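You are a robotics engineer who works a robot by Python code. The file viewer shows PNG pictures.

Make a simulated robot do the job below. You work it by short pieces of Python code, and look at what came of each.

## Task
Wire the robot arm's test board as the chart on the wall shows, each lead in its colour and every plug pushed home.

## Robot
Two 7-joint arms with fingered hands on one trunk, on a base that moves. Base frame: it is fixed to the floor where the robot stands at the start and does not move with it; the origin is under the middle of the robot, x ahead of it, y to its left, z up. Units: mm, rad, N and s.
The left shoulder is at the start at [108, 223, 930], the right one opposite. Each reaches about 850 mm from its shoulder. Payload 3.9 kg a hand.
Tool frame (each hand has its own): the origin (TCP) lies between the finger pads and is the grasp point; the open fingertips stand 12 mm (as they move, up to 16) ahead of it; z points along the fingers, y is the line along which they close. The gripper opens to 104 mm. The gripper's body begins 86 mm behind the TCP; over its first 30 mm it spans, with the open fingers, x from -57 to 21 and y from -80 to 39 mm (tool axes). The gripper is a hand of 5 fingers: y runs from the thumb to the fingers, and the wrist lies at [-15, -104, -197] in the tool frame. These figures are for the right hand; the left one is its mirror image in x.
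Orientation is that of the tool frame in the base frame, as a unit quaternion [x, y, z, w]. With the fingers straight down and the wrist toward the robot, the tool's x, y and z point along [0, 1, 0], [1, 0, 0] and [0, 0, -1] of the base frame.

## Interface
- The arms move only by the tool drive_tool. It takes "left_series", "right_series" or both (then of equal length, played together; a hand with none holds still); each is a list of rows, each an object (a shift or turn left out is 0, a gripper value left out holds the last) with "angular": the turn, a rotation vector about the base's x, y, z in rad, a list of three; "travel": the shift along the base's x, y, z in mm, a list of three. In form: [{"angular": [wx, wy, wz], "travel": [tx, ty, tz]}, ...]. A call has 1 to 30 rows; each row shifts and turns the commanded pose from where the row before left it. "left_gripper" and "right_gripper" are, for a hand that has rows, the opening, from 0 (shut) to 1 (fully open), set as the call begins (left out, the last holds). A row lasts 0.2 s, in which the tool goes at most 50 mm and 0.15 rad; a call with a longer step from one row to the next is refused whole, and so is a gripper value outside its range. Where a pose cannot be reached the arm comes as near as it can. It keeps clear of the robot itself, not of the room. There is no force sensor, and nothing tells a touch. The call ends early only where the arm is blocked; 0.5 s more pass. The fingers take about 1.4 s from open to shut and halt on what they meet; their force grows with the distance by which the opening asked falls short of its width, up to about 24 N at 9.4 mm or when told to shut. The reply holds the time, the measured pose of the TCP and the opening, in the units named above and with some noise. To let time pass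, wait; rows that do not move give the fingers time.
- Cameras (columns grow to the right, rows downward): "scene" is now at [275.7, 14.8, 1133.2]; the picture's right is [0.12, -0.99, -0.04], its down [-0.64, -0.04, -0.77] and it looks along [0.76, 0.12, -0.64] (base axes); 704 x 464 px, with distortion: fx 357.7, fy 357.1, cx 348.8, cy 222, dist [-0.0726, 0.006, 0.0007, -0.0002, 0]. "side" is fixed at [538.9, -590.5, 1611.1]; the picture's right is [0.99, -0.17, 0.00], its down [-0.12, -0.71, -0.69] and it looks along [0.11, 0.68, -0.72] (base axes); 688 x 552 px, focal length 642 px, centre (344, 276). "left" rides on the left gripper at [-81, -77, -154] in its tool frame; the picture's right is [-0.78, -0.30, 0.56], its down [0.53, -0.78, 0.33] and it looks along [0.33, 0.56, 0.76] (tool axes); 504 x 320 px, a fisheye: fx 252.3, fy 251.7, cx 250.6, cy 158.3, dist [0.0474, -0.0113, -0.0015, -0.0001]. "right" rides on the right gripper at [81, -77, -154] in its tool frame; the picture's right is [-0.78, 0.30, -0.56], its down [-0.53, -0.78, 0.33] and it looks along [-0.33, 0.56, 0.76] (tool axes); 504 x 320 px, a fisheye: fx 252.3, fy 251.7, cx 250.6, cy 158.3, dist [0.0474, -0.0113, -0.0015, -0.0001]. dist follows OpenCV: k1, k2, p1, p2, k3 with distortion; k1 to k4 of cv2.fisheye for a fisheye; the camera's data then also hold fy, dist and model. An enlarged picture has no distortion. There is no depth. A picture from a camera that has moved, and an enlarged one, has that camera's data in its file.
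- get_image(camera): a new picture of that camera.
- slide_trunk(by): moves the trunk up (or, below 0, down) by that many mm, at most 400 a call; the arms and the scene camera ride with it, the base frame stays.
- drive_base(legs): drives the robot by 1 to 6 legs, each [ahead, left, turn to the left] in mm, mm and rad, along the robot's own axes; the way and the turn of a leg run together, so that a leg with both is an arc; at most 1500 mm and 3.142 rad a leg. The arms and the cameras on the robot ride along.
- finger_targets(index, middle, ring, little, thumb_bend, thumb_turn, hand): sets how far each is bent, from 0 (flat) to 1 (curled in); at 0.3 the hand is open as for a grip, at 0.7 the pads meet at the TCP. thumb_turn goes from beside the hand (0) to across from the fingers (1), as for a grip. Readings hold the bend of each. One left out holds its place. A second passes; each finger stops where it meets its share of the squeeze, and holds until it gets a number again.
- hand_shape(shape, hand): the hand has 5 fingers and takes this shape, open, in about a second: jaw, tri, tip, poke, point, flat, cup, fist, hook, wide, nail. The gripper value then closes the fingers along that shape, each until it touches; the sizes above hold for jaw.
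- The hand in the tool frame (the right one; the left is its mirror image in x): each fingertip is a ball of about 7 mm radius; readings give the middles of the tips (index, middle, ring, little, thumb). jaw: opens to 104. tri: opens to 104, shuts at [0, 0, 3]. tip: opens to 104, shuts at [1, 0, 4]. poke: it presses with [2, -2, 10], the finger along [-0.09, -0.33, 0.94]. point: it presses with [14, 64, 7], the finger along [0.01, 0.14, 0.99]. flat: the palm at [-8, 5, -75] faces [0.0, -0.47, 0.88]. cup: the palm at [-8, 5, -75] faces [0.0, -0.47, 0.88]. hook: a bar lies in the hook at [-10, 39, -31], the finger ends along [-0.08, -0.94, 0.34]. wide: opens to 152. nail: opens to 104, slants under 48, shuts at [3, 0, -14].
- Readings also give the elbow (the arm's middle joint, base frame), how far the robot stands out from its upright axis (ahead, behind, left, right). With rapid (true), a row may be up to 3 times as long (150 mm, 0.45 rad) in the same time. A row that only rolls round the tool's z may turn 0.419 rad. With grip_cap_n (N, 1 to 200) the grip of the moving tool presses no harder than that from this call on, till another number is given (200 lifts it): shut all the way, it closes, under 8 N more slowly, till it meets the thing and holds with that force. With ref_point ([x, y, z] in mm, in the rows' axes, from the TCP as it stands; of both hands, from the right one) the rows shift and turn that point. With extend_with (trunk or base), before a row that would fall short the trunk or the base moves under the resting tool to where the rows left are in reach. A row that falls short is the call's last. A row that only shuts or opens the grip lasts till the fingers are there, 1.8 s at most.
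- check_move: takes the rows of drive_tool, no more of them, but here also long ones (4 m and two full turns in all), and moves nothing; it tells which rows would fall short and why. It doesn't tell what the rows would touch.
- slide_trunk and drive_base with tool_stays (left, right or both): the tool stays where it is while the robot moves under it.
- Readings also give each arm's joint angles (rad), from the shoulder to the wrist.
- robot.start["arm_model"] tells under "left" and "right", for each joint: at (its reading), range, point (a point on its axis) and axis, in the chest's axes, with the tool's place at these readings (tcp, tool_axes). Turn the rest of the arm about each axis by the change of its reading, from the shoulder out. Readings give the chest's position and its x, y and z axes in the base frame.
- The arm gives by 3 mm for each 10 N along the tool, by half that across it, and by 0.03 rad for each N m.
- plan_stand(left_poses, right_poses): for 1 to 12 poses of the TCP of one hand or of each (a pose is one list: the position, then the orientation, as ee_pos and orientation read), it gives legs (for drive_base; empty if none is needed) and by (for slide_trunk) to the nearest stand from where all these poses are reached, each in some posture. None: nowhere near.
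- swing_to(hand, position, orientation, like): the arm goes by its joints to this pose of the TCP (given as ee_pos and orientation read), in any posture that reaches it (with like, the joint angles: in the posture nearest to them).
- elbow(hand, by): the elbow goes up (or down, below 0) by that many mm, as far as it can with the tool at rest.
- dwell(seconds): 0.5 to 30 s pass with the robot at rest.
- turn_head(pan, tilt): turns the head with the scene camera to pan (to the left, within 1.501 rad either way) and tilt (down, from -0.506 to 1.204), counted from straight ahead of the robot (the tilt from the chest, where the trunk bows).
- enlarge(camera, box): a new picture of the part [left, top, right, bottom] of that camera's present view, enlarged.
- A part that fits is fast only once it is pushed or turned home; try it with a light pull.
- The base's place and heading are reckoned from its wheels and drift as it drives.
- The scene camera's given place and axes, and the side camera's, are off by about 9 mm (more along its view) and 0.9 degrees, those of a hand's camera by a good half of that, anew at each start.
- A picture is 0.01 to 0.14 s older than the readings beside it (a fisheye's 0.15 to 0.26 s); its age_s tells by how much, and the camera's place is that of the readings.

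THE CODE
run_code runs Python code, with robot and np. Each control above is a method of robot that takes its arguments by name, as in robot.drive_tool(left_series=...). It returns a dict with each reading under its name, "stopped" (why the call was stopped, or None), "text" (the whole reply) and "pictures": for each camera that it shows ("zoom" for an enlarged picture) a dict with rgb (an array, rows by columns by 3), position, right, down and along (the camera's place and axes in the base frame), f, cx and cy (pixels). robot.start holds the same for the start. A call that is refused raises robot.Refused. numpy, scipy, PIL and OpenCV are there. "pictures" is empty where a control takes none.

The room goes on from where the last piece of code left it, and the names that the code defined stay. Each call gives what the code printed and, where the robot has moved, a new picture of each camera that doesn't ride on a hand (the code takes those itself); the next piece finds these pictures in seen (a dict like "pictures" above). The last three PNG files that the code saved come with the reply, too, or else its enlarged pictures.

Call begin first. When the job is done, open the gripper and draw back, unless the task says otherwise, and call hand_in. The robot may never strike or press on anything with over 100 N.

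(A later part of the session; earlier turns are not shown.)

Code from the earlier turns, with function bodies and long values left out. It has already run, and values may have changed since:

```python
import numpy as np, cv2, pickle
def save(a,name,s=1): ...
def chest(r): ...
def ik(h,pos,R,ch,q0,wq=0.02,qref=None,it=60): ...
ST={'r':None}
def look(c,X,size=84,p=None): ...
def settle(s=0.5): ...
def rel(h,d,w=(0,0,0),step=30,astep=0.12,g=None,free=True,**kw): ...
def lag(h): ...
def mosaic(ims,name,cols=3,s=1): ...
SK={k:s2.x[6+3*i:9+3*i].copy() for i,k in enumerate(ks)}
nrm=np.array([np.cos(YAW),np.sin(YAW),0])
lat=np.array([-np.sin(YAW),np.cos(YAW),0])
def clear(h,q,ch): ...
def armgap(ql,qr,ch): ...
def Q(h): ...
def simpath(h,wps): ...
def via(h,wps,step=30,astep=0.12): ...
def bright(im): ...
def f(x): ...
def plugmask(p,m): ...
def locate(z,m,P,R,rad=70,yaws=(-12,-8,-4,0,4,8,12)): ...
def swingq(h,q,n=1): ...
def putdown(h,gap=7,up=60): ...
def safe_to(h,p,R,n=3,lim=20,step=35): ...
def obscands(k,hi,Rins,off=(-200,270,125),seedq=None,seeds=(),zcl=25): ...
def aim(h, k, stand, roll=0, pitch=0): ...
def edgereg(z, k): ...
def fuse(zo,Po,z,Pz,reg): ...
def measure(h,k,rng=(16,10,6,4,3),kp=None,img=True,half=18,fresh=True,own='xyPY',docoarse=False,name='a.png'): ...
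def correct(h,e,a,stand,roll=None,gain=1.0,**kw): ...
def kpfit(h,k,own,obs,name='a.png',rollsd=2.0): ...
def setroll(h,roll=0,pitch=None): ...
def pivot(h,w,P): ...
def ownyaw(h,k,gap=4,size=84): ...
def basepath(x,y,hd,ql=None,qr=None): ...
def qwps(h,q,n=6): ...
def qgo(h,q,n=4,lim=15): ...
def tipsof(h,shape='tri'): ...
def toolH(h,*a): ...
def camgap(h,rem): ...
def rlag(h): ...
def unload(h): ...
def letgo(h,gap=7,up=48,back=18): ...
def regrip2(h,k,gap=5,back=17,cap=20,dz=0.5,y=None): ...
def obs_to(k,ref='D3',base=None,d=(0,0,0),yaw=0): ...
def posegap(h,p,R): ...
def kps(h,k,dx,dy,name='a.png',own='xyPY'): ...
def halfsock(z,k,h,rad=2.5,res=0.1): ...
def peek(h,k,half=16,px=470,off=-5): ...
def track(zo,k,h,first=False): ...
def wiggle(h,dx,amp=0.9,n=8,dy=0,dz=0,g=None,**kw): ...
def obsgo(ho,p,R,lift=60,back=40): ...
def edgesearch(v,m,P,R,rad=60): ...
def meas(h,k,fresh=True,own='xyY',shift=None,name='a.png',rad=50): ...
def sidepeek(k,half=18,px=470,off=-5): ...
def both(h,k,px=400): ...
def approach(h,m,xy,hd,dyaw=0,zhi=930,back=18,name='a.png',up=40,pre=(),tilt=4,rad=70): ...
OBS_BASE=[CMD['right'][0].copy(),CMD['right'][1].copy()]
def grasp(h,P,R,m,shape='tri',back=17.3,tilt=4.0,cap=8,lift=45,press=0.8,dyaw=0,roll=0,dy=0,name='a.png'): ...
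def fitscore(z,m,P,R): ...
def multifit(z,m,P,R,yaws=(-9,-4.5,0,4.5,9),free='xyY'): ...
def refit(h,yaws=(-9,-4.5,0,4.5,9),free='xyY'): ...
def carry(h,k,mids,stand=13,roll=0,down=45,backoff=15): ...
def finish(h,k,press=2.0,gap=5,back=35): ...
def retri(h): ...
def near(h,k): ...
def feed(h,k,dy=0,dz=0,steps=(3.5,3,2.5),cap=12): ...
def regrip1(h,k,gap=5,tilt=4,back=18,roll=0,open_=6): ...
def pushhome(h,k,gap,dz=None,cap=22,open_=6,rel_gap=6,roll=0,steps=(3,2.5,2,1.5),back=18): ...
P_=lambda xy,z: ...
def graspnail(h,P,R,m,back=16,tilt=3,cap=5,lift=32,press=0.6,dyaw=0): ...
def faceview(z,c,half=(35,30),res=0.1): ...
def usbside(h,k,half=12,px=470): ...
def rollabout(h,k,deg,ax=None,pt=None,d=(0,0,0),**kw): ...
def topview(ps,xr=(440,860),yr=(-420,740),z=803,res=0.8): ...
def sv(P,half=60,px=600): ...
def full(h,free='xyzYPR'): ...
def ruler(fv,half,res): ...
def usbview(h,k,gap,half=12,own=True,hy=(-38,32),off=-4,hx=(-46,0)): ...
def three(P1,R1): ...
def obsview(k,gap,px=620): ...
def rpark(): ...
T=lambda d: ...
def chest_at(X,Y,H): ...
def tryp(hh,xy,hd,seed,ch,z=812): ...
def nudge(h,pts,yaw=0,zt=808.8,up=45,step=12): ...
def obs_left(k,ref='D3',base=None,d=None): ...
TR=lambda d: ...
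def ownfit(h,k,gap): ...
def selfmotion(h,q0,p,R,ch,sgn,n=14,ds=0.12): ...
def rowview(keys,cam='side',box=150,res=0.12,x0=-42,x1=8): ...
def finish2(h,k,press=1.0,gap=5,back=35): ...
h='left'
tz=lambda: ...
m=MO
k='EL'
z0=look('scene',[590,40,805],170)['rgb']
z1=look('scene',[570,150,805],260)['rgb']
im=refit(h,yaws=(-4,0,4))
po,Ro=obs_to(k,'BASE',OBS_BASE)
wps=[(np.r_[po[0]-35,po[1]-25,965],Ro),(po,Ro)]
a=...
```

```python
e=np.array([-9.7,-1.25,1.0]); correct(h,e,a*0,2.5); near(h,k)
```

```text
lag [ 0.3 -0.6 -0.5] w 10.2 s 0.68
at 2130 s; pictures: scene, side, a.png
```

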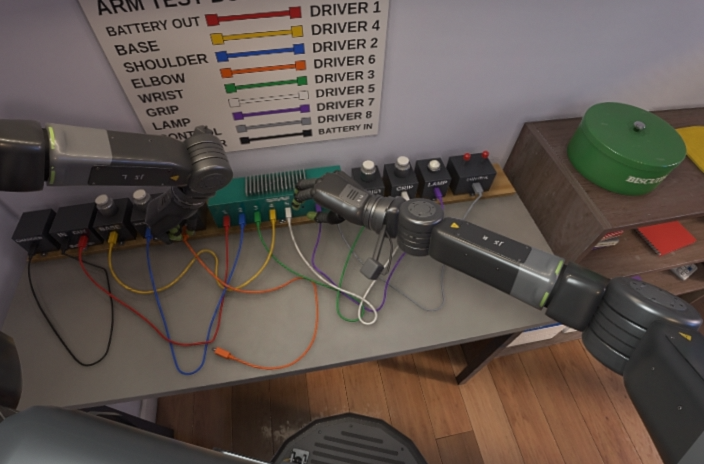

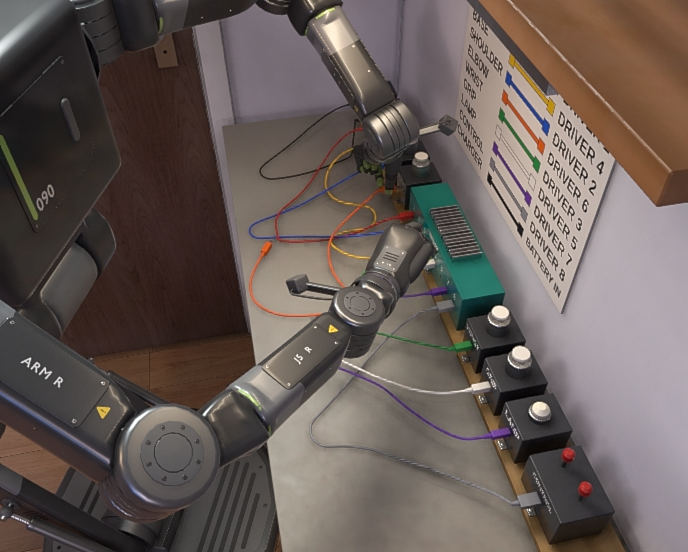

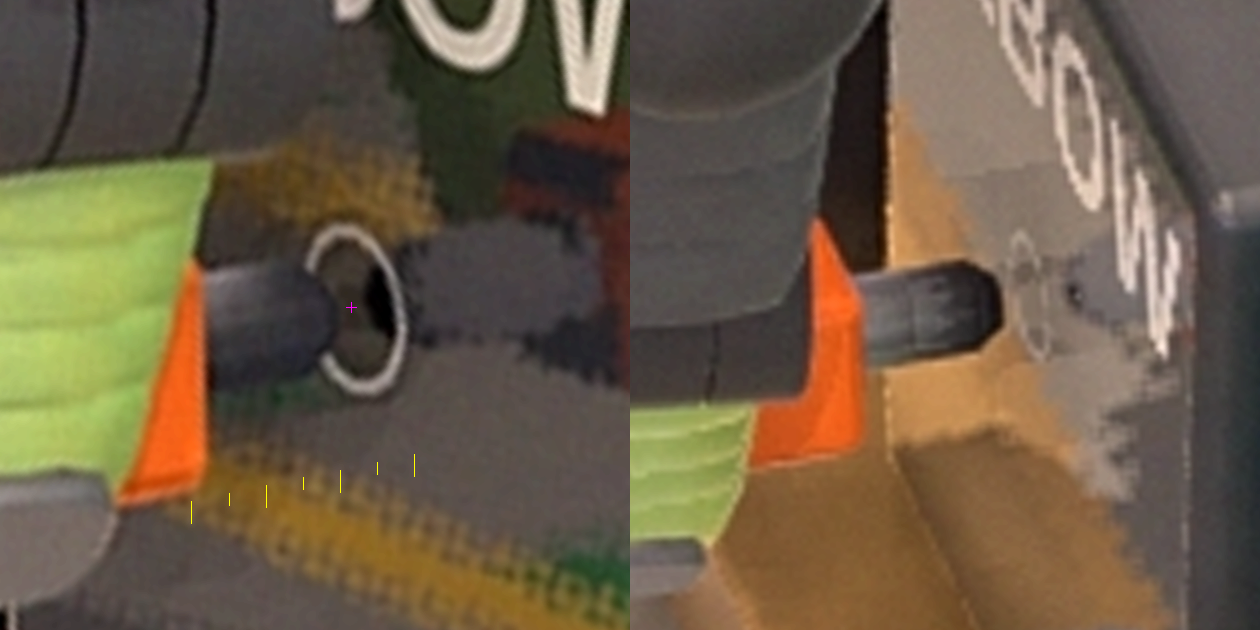

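```python
feed(h,k,0.1,-0.1,steps=(3,3,2.5,1.5))
```

```text
lag [-0.4 -1.4  0.7] w 10.1 s 0.76
  lag [-0.3 -0.  -0.8] w 10.2 s 0.75
  lag [-2.  -0.5  0.3] w 10.3 s 0.74
  lag [-2.6 -1.3 -0.3] w 10.2 s 0.74
at 2138 s; pictures: scene, side, a.png
```

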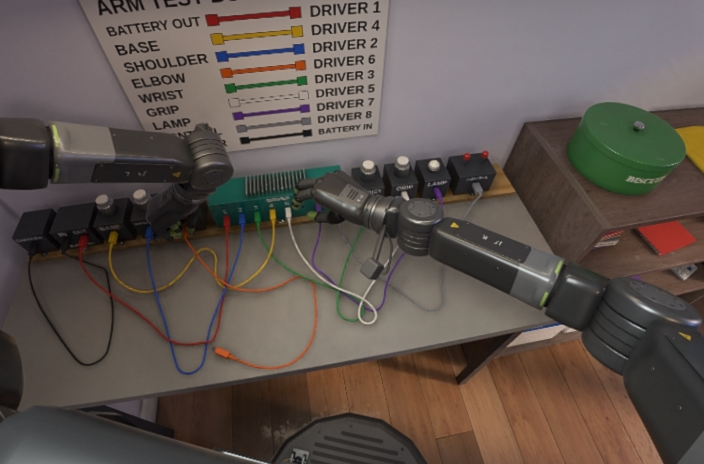

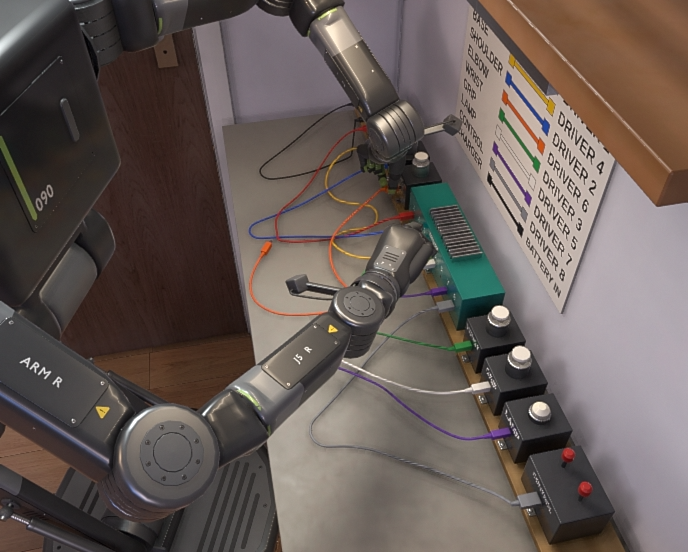

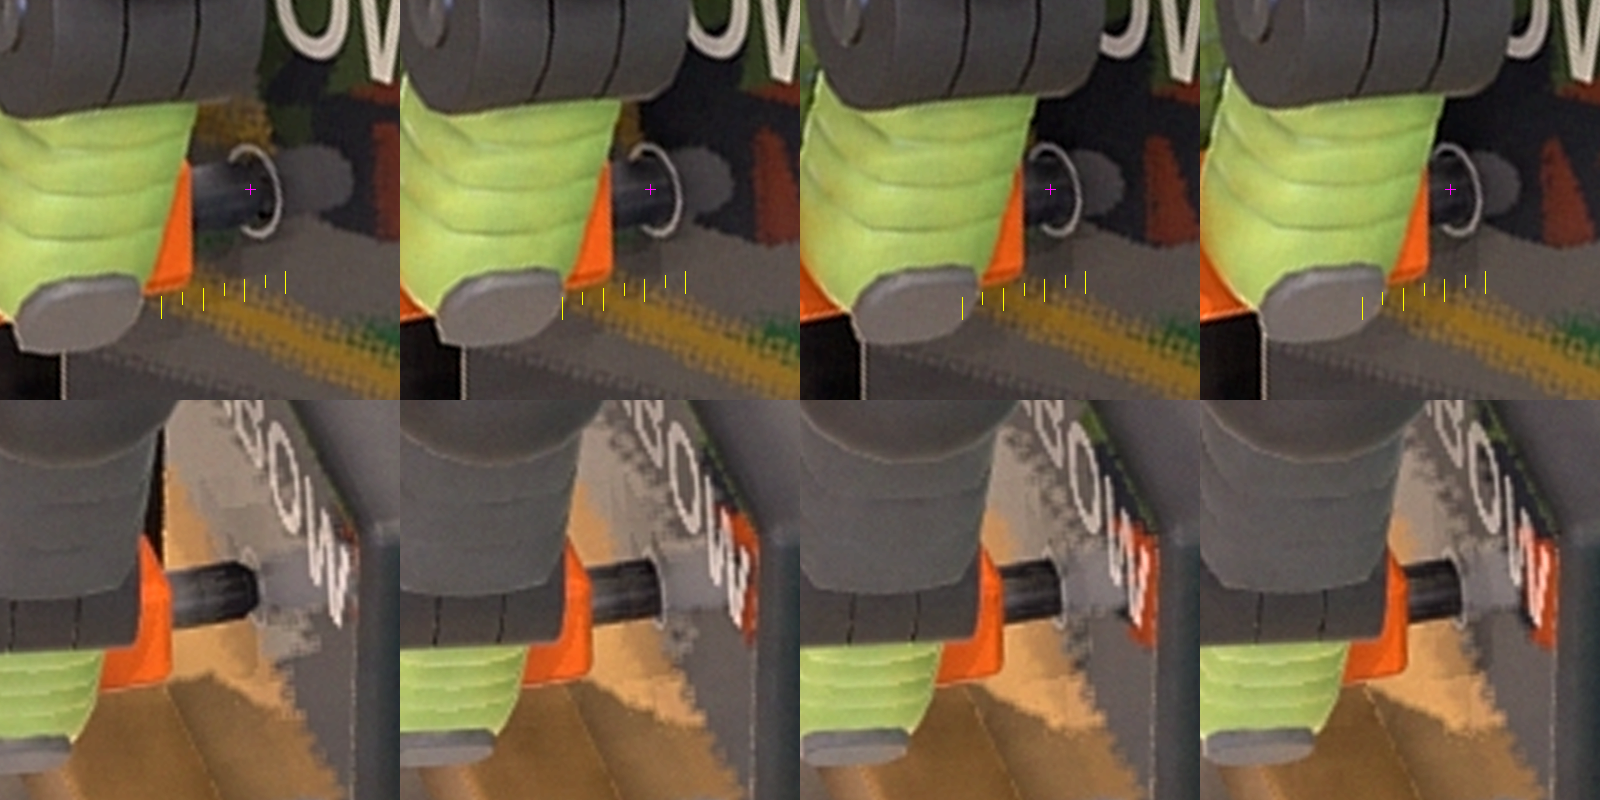

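```python
wiggle(h,1.5,amp=0.8); b=both(h,k); o_=ownfit(h,k,5); mosaic([b,o_],'a.png')
```

```text
lag [-4.7 -0.1 -0.5] w 9.5 s 0.74
multifit 72 [791.56 347.39 845.2 ] [ 2.5 -0.   0. ]
plug [-4.9 -0.2  0. ] yaw 1.1 edge (0.00952380952380911, 42, 42) lag [-4.7 -0.1 -0.5]
at 2141 s; pictures: scene, side, a.png
```

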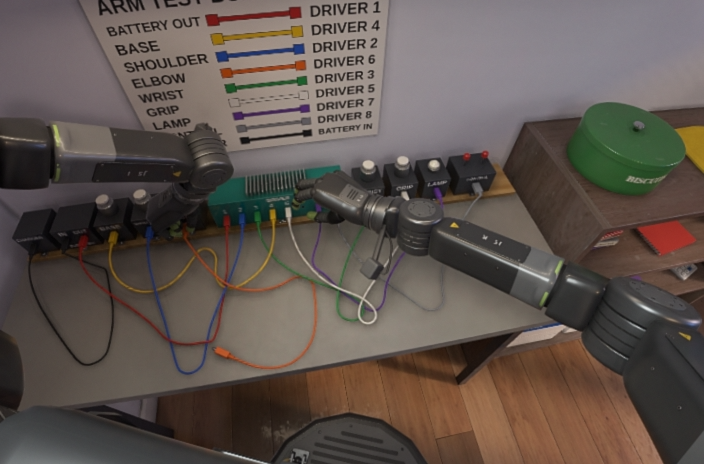

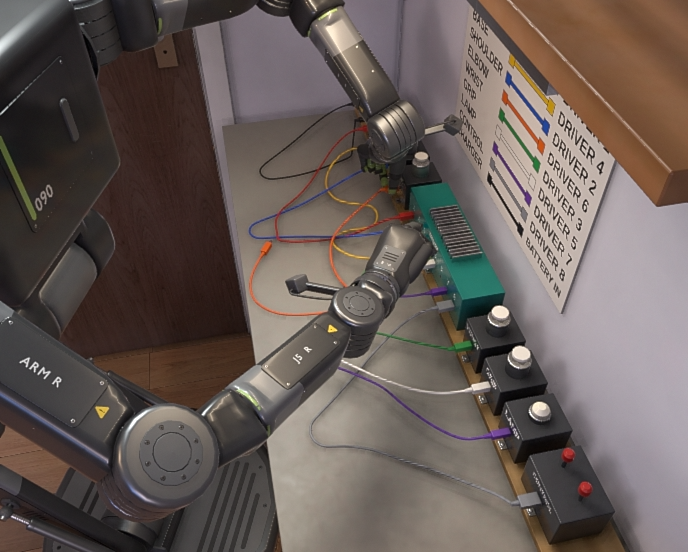

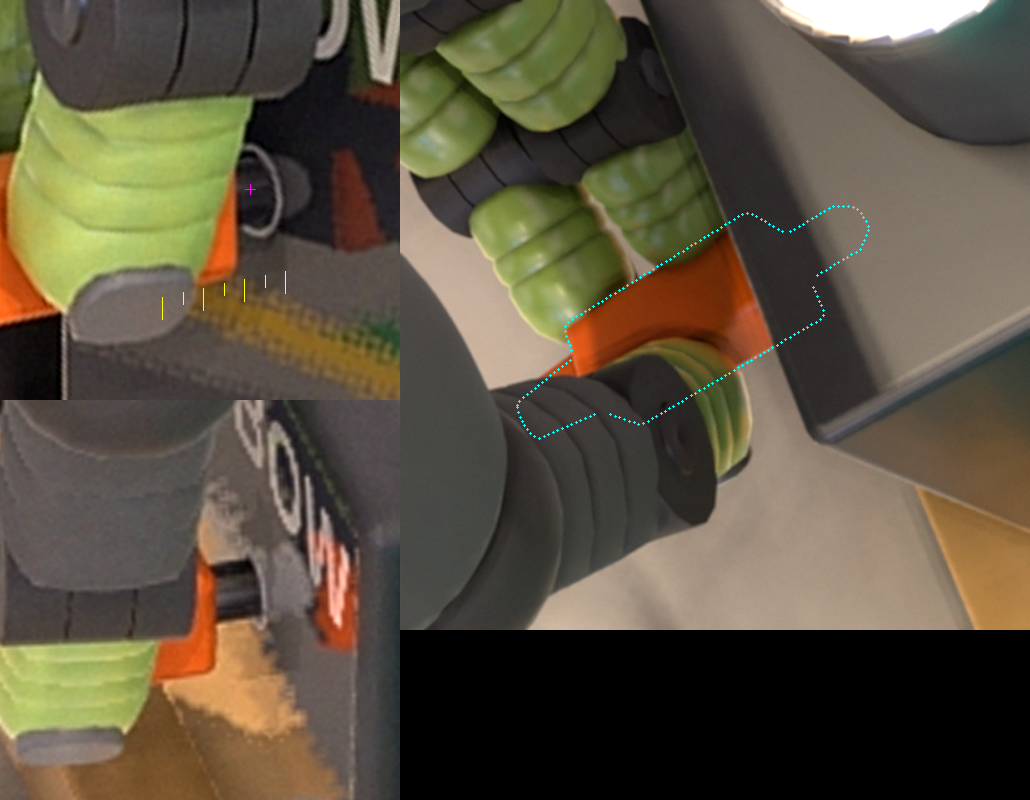

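```python
pushhome(h,k,4.9,back=18.5)
```

```text
multifit 145 [791.42 347.51 845.2 ] [ 1.9 -0.   0. ]
plug [-5.  -0.1  0. ] yaw 0.5 edge (0.7023809523809519, 42, 42)
  lag [-1.5  1.5  0.1] w 7.4 s 0.75
  lag [-2.4  0.5  0.5] w 7.0 s 0.74
  lag [-5.4  0.3 -0.4] w 7.0 s 0.74
  lag [-2.5 -0.2 -0.7] w 7.0 s 0.37
  lag [-3.5  0.1  0.3] w 7.0 s 0.38
at 2164 s; pictures: scene, side, b.png, a.png
```

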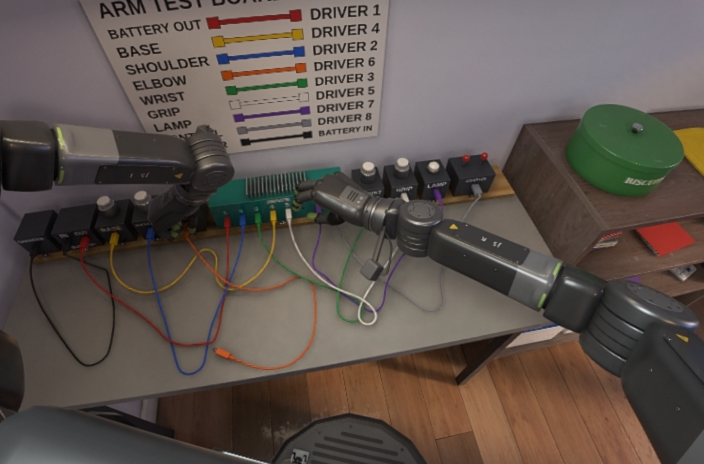

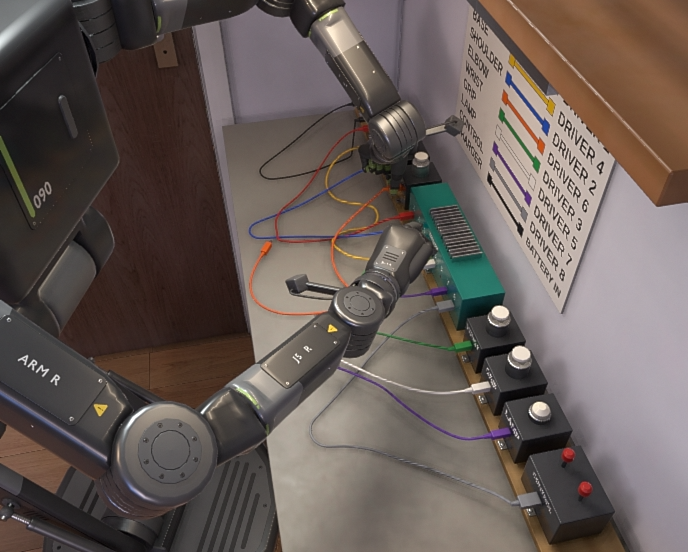

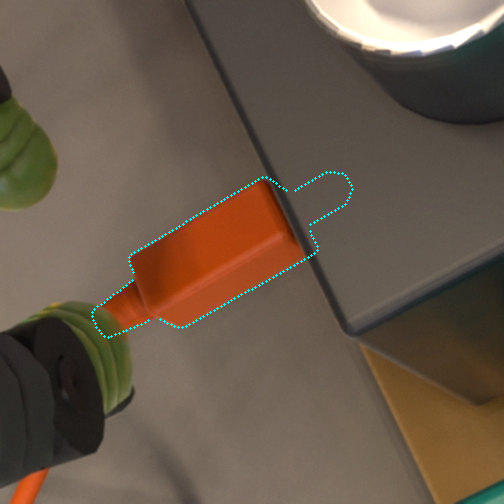

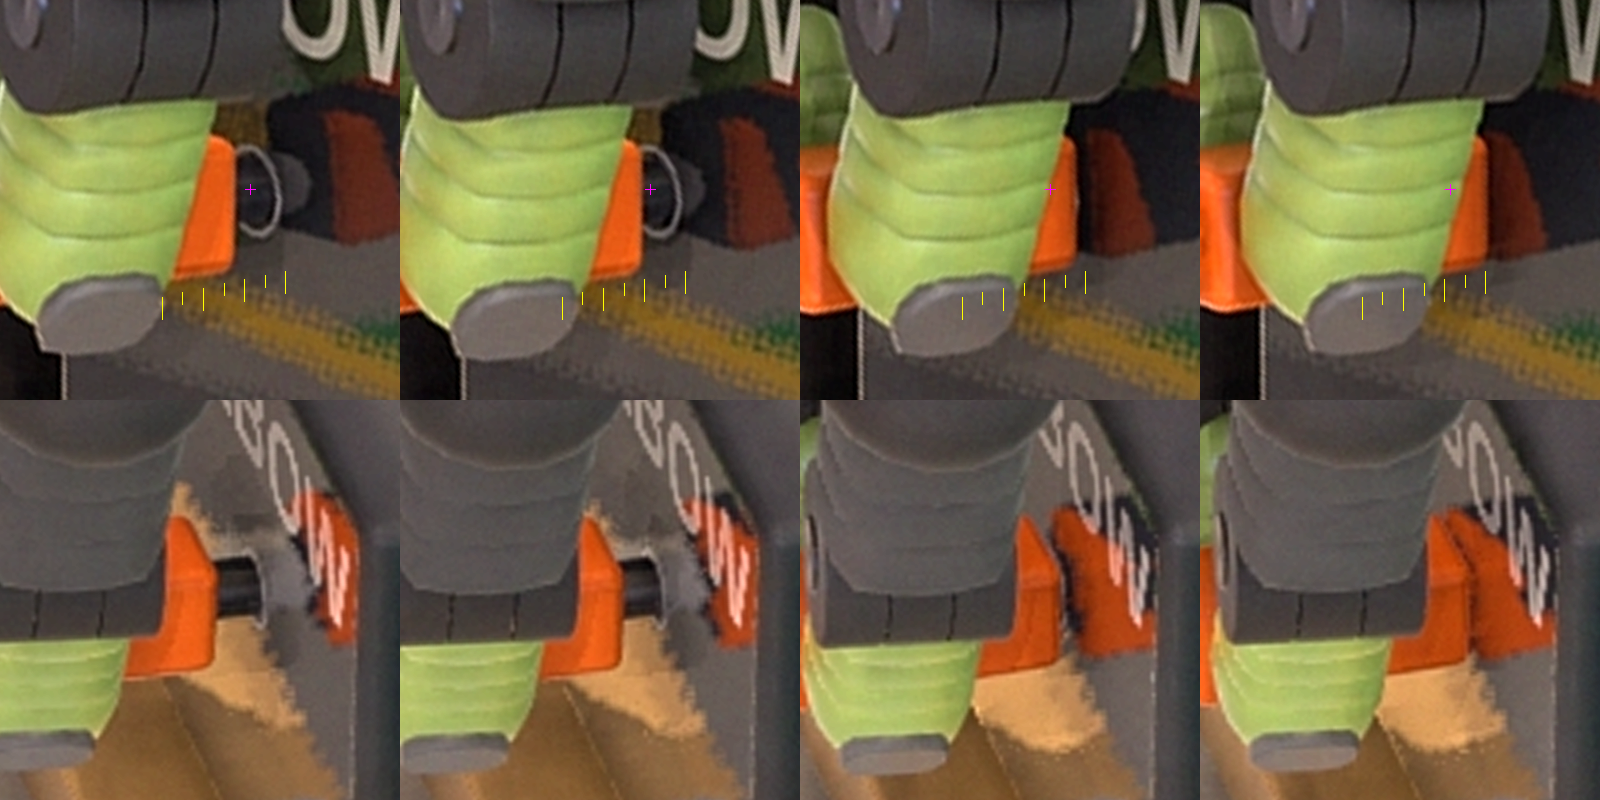

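```python
finish2(h,k,press=1.2); retri(h)
rpark()
save(look('scene',[580,200,805],260)['rgb'],'b.png')
```

```text
lag [-4.4  0.3  0.2] w 6.9 s 0.38
  lag [-0.1  0.  -0.1] w 7.3 s 0.39
  lag [-3.9  1.5  0.2] w 7.3 s 0.40
  lag [0.2 0.6 0.3] w 17.0 s 0.38
[(135, (100, 'boxes'), np.float64(0.0)), (153, (172, 'boxes'), np.float64(0.0))] [ 1.39  0.81 -1.8   2.   -0.28 -0.22  1.5 ] ['every row is in reach']
at 2184 s; pictures: scene, side, a.png, b.png
```

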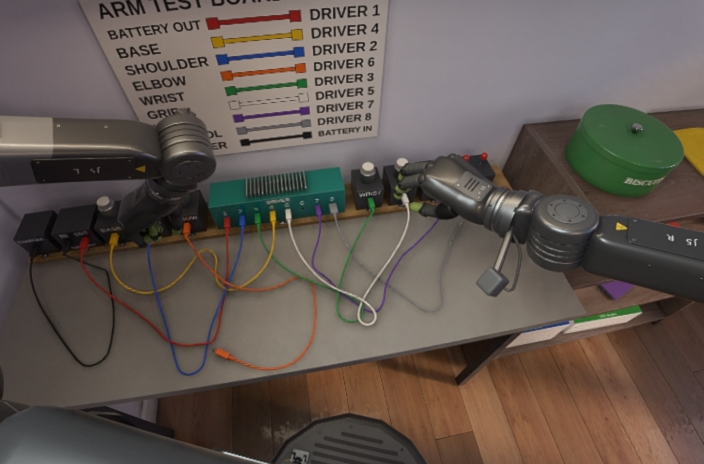

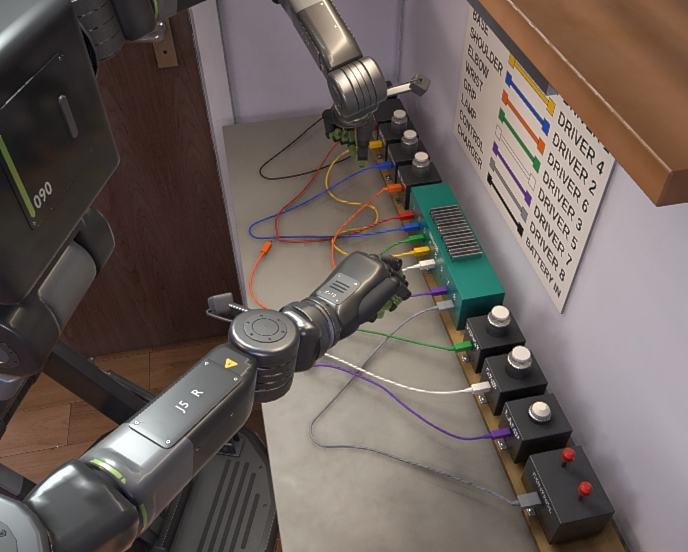

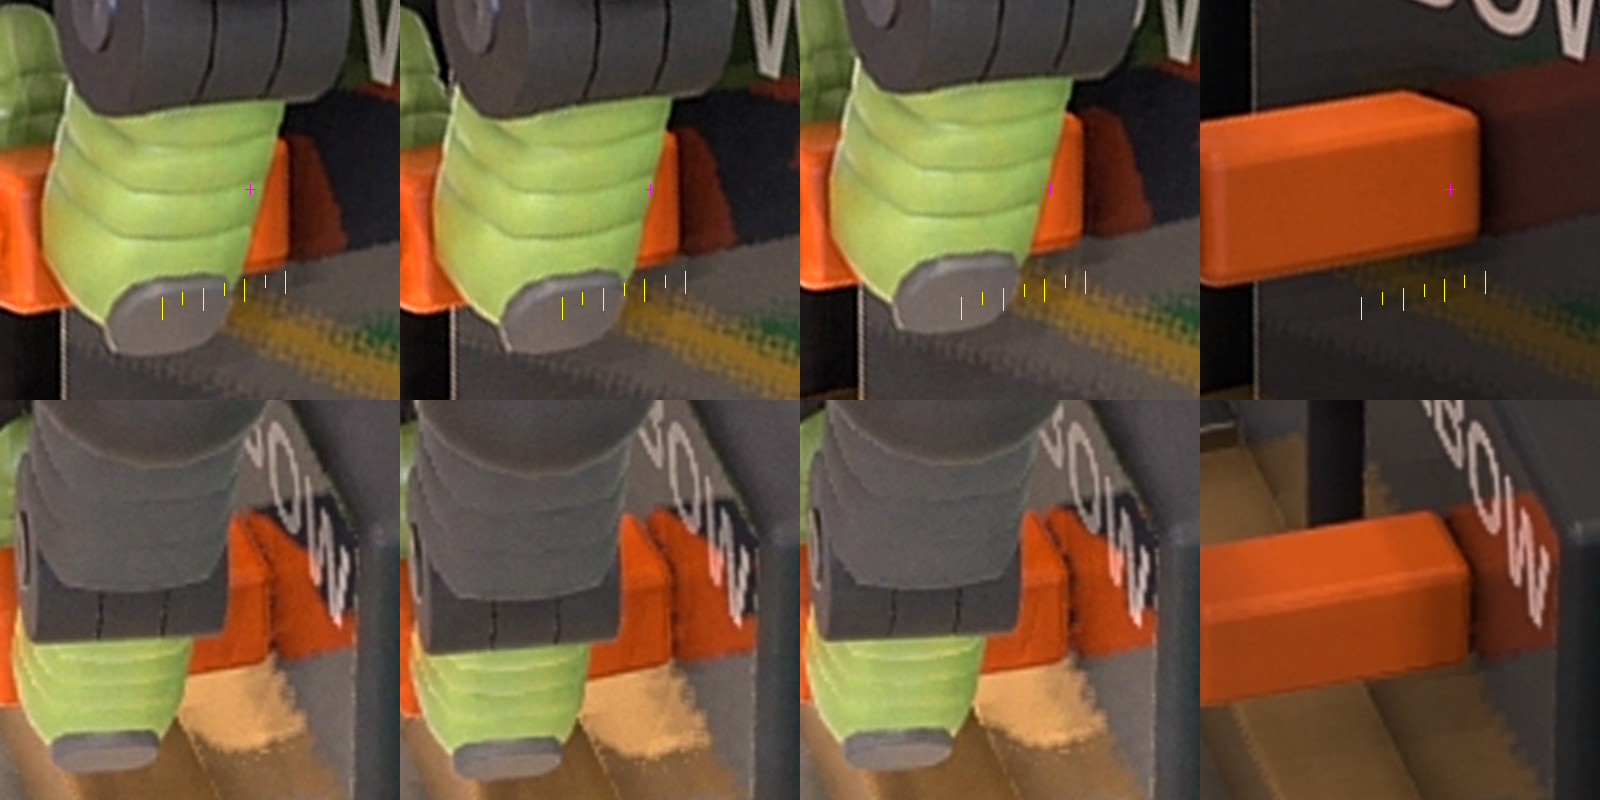

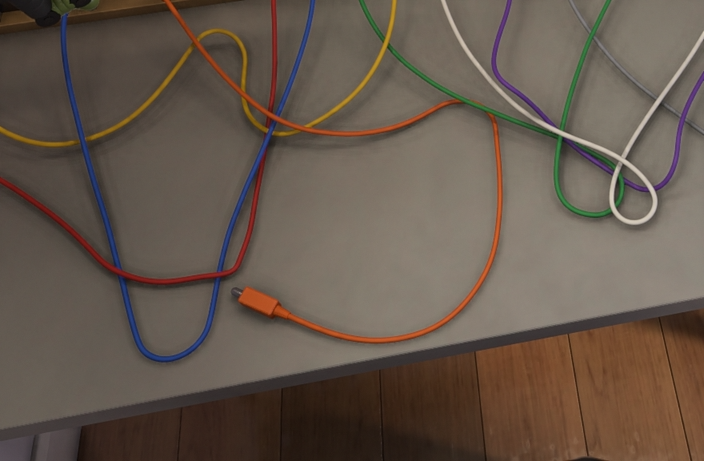

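```python
P1,R1=approach(h,m,(535,272),58,zhi=890,pre=[([620,300,920],T(30))])
k='D6'; ch=chest(ST['r'])
for d_ in (80,60,40):
    po,Ro=obs_to(k,d=-lat*d_+[0,0,10])
    q,e_,_=ik('right',po,Ro,ch,Q('right')); ft=po+np.array(ST['r']['right_fingertips'])@Ro.T
    ql,_,_=ik('left',SK[k]-nrm*22+[0,0,5],T(1.5),ch,np.array([1.57,0.6,-2.15,1.65,-1.8,1.57,-0.1]))
    print(d_,po.round(),q.round(2),clear('right',q,ch),'gap',round(armgap(ql,q,ch)),ft.round().tolist())
```

```text
[(188, (101, 'back'), np.float64(0.0)), (167, (120, 'shelf'), np.float64(0.0)), (163, (103, 'table'), np.float64(0.0))] [ 1.36  0.87 -1.99  2.06 -1.46  1.53  1.  ] ['every row is in reach']
fit n 123 inl 0.74 pos [533.88 280.89 804.5 ] ypr [59.02 -0.    0.  ] {}
[ 1.38  0.87 -2.    2.07 -1.45  1.52  1.  ] (np.float64(31.206718886117642), 'table')
80 [ 742. -193.  893.] [ 1.08  0.63 -1.47  1.11 -0.31  0.59  1.37] (np.float64(42.353340040746176), 'boxes') gap 142 [[747.0, -177.0, 899.0], [759.0, -189.0, 899.0], [733.0, -237.0, 936.0], [738.0, -248.0, 940.0], [734.0, -202.0, 882.0]]
60 [ 741. -173.  893.] [ 1.07  0.62 -1.48  1.17 -0.32  0.53  1.39] (np.float64(42.342294972455264), 'boxes') gap 126 [[747.0, -157.0, 899.0], [759.0, -169.0, 899.0], [733.0, -217.0, 936.0], [738.0, -228.0, 940.0], [733.0, -182.0, 882.0]]
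40 [ 741. -153.  893.] [ 1.07  0.61 -1.5   1.21 -0.33  0.47  1.4 ] (np.float64(42.3389890111374), 'boxes') gap 109 [[746.0, -137.0, 899.0], [758.0, -149.0, 899.0], [732.0, -197.0, 936.0], [737.0, -208.0, 940.0], [733.0, -163.0, 882.0]]
at 2188 s; pictures: scene, side, a.png
```

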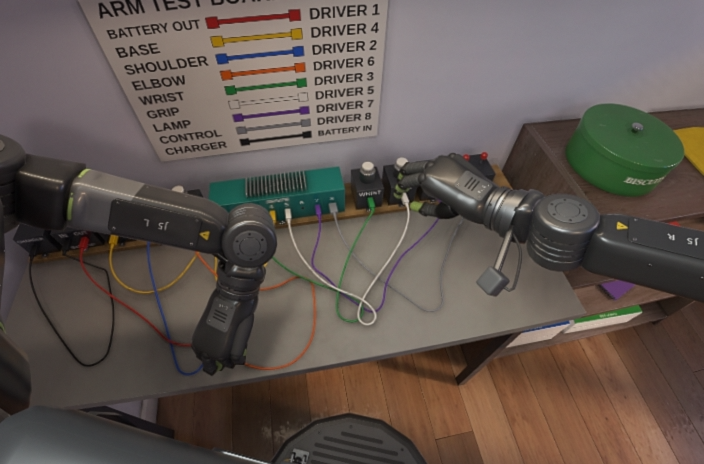

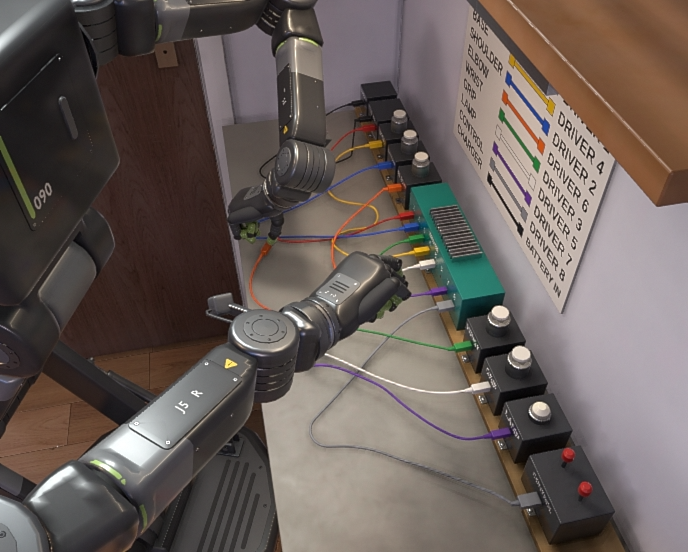

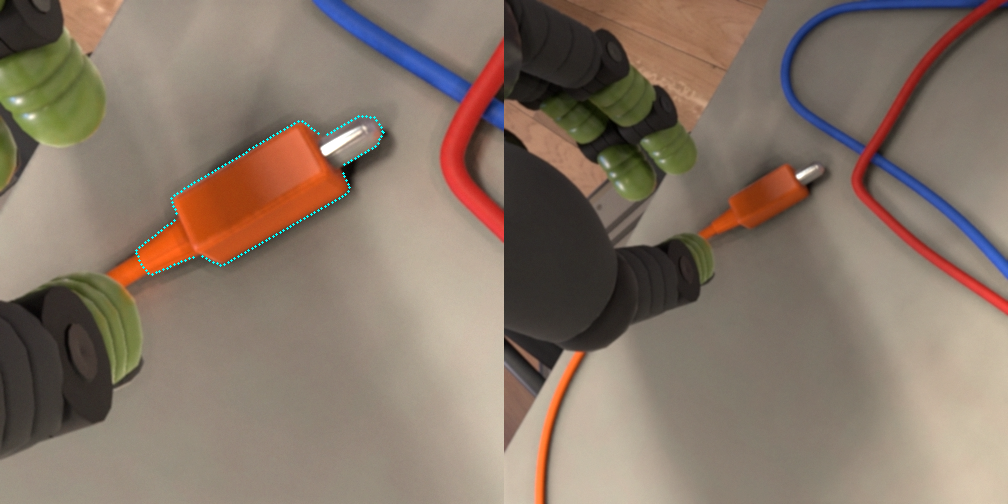

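```python
grasp(h,P1,R1,m,back=17.8,tilt=4,lift=28)
z3=look('side',[530,270,815],115); save(bright(z3['rgb']),'b.png')
po,Ro=obs_to(k,d=-lat*60+[0,0,10])
wps=[(np.r_[po[0]-40,po[1],955],Ro),(po,Ro)]
if simpath('right',wps):
    for w in wps:
        via('right',[w],step=30); c=clear('right',Q('right'),chest(ST['r'])); print(Q('right'),c); assert c[0]>15
```

```text
descend [(810.0, -0.9), (808.5, 0.3), (807.0, 1.3), (805.5, 3.4)] contact 808.5999999999999
fit n 90 inl 0.93 pos [533.96 281.1  804.5 ] ypr [58.08 -0.    0.  ] {}
width 8.5
multifit 165 [533.66 279.31 830.52] [58.1  0.   0. ]
[ 16.36  25.66 199.77]
[(200, (80, 'tin'), np.float64(0.0)), (298, (70, 'cab'), np.float64(0.0))] [ 1.12  0.62 -1.57  1.17 -0.2   0.51  1.31] ['every row is in reach']
[ 1.25  0.81 -1.66  1.5  -0.2   0.39  1.41] (np.float64(78.95403190186462), 'tin')
[ 1.13  0.63 -1.59  1.18 -0.18  0.51  1.3 ] (np.float64(44.678890274476345), 'boxes')
at 2199 s; pictures: scene, side, a.png, b.png
```

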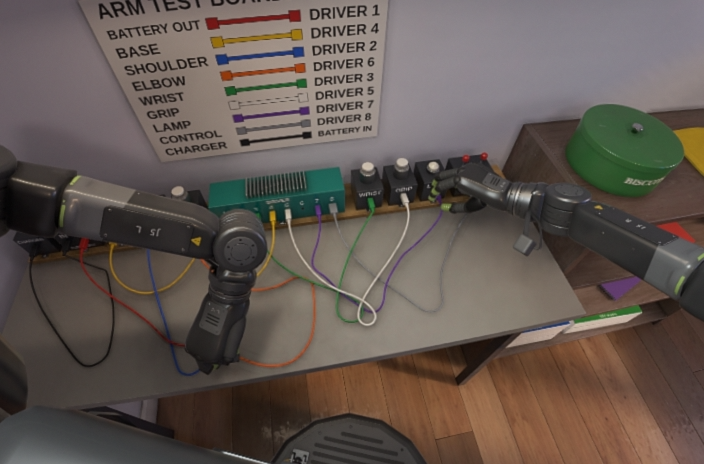

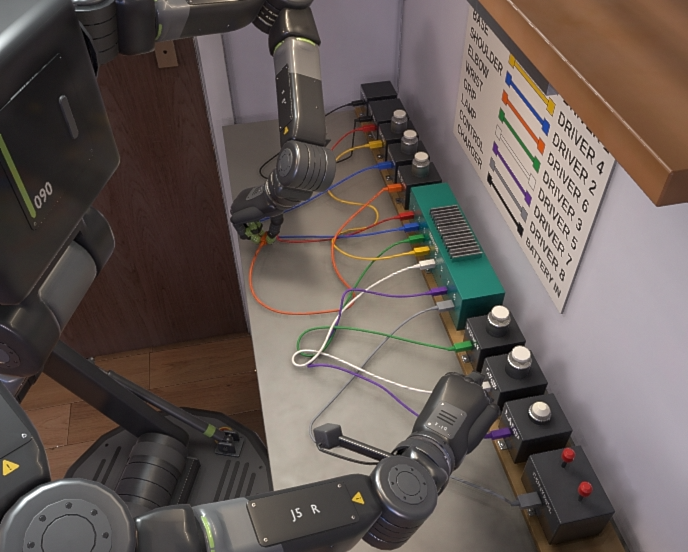

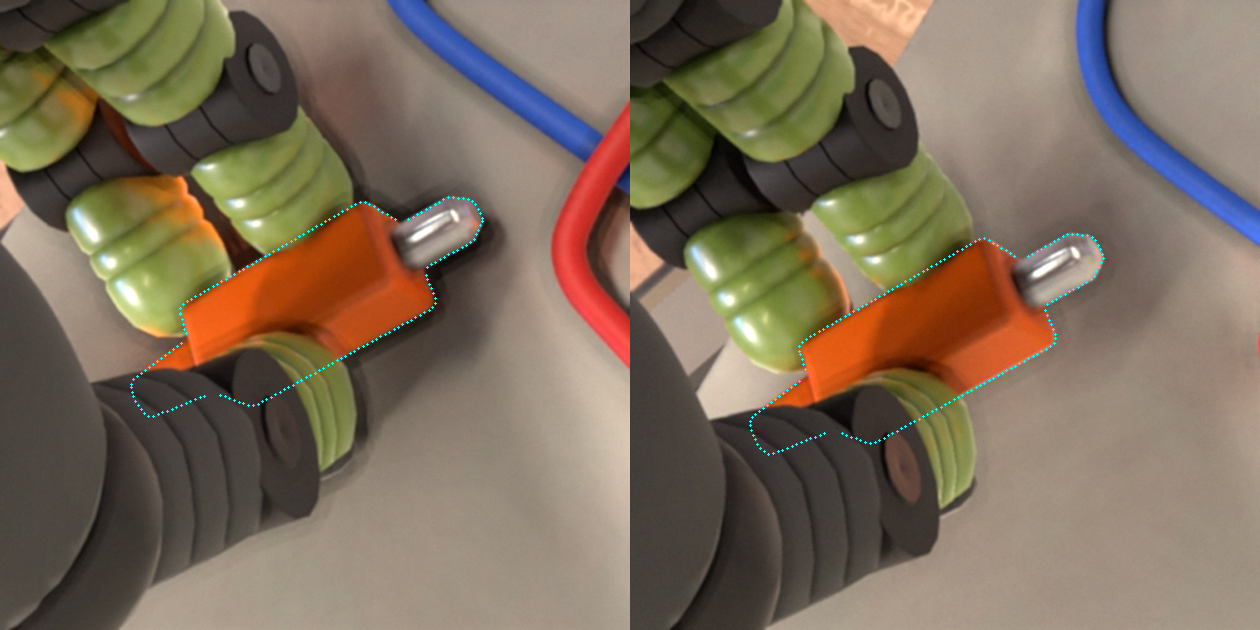

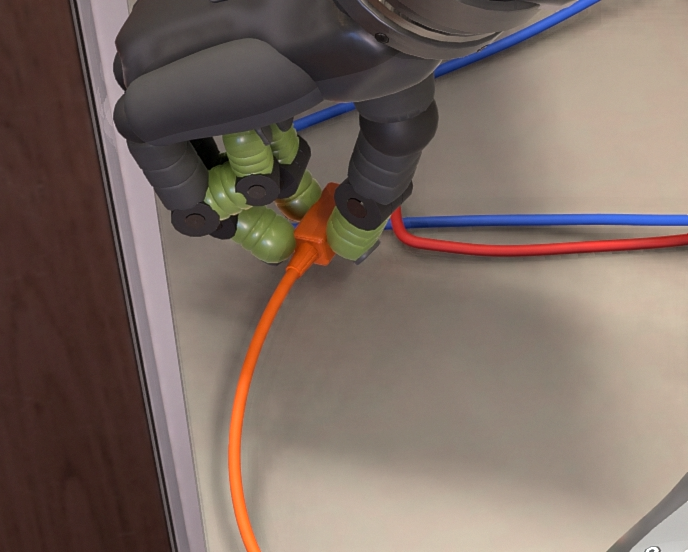

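```python
rel(h,[0,0,0],g=0.0,grip_cap_n=9)
wps=[([535,262,885],T(55)),([600,235,895],T(35)),([670,170,898],T(10)),([728,106,885],T(2))]
if simpath(h,wps): via(h,wps,step=18)
settle(); print(Q(h),clear(h,Q(h),chest(ST['r'])),lag(h)); im=refit(h,yaws=(-4,0,4))
z3=look('side',[720,110,835],130); z1=look(h,[755,105,845],150)
mosaic([im,bright(z3['rgb']),bright(z1['rgb'])],'a.png')
```

```text
[(319, (100, 'table'), np.float64(0.0)), (278, (122, 'shelf'), np.float64(0.0)), (211, (113, 'shelf'), np.float64(0.0)), (144, (80, 'back'), np.float64(0.0))] [ 1.52  0.32 -1.99  1.39 -1.67  1.76 -0.08] ['every row is in reach']
[ 1.52  0.33 -1.99  1.4  -1.67  1.77 -0.06] (np.float64(50.94642267543627), 'boxes') [ 0.12 -0.25 -1.5 ]
multifit 121 [746.34 105.35 875.86] [2.2 0.3 0.5]
[ 16.48  25.3  199.86]
at 2205 s; pictures: scene, side, a.png
```

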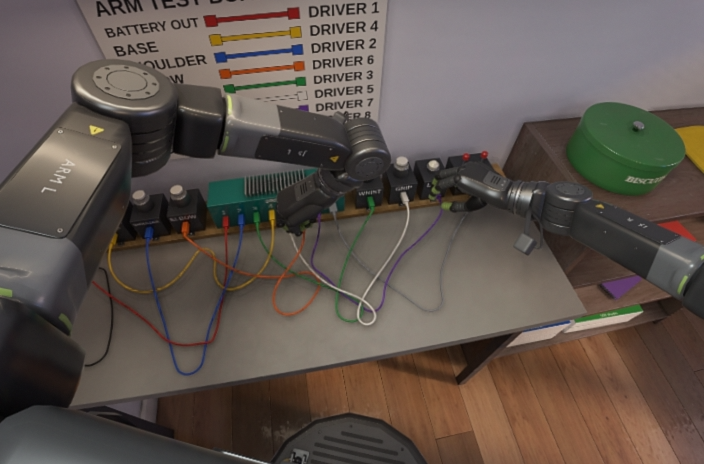

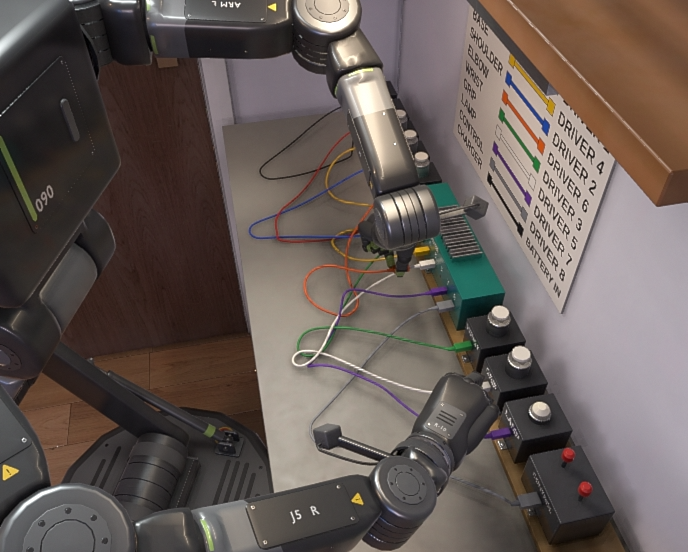

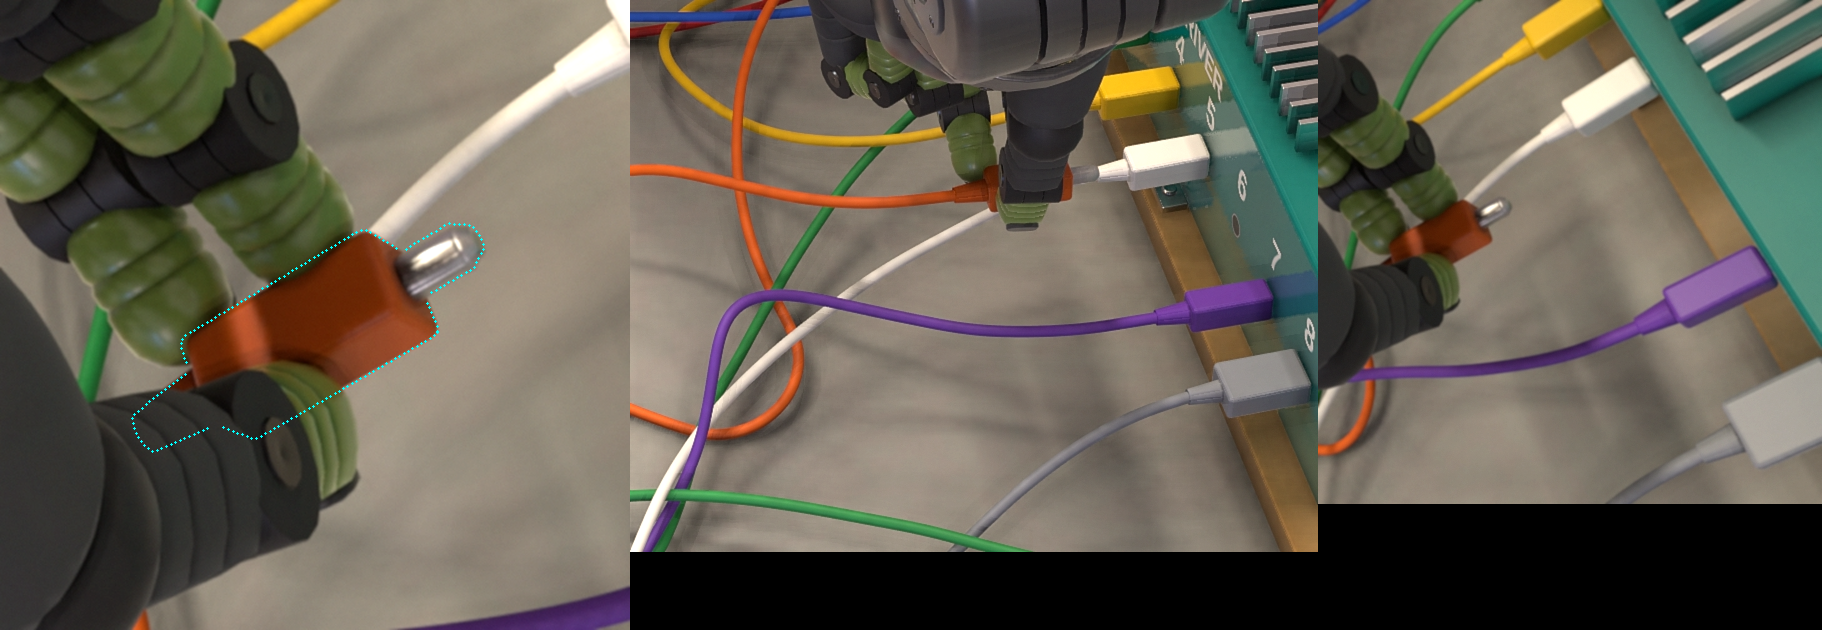

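```python
e,a=carry(h,k,[],stand=11,down=28,backoff=5)
save(sidepeek(k,half=26,px=700,off=-12),'b.png')
```

```text
hand ypr [ 1.2  3.9 -0.1]
[(139, (49, 'back'), np.float64(0.0)), (126, (41, 'boxes'), np.float64(0.1))] [ 1.46  0.27 -2.01  1.18 -1.71  1.7  -0.21] ['every row is in reach']
sock 0.76 tip [-9.92 -2.24  1.14] ypr [-0.6  0.1  0.1] own shift [ 0.  -0.3 -0.1] edge (0.5, 30, 42) w 6.0 depth 198.3
at 2208 s; pictures: scene, side, a.png, b.png
```

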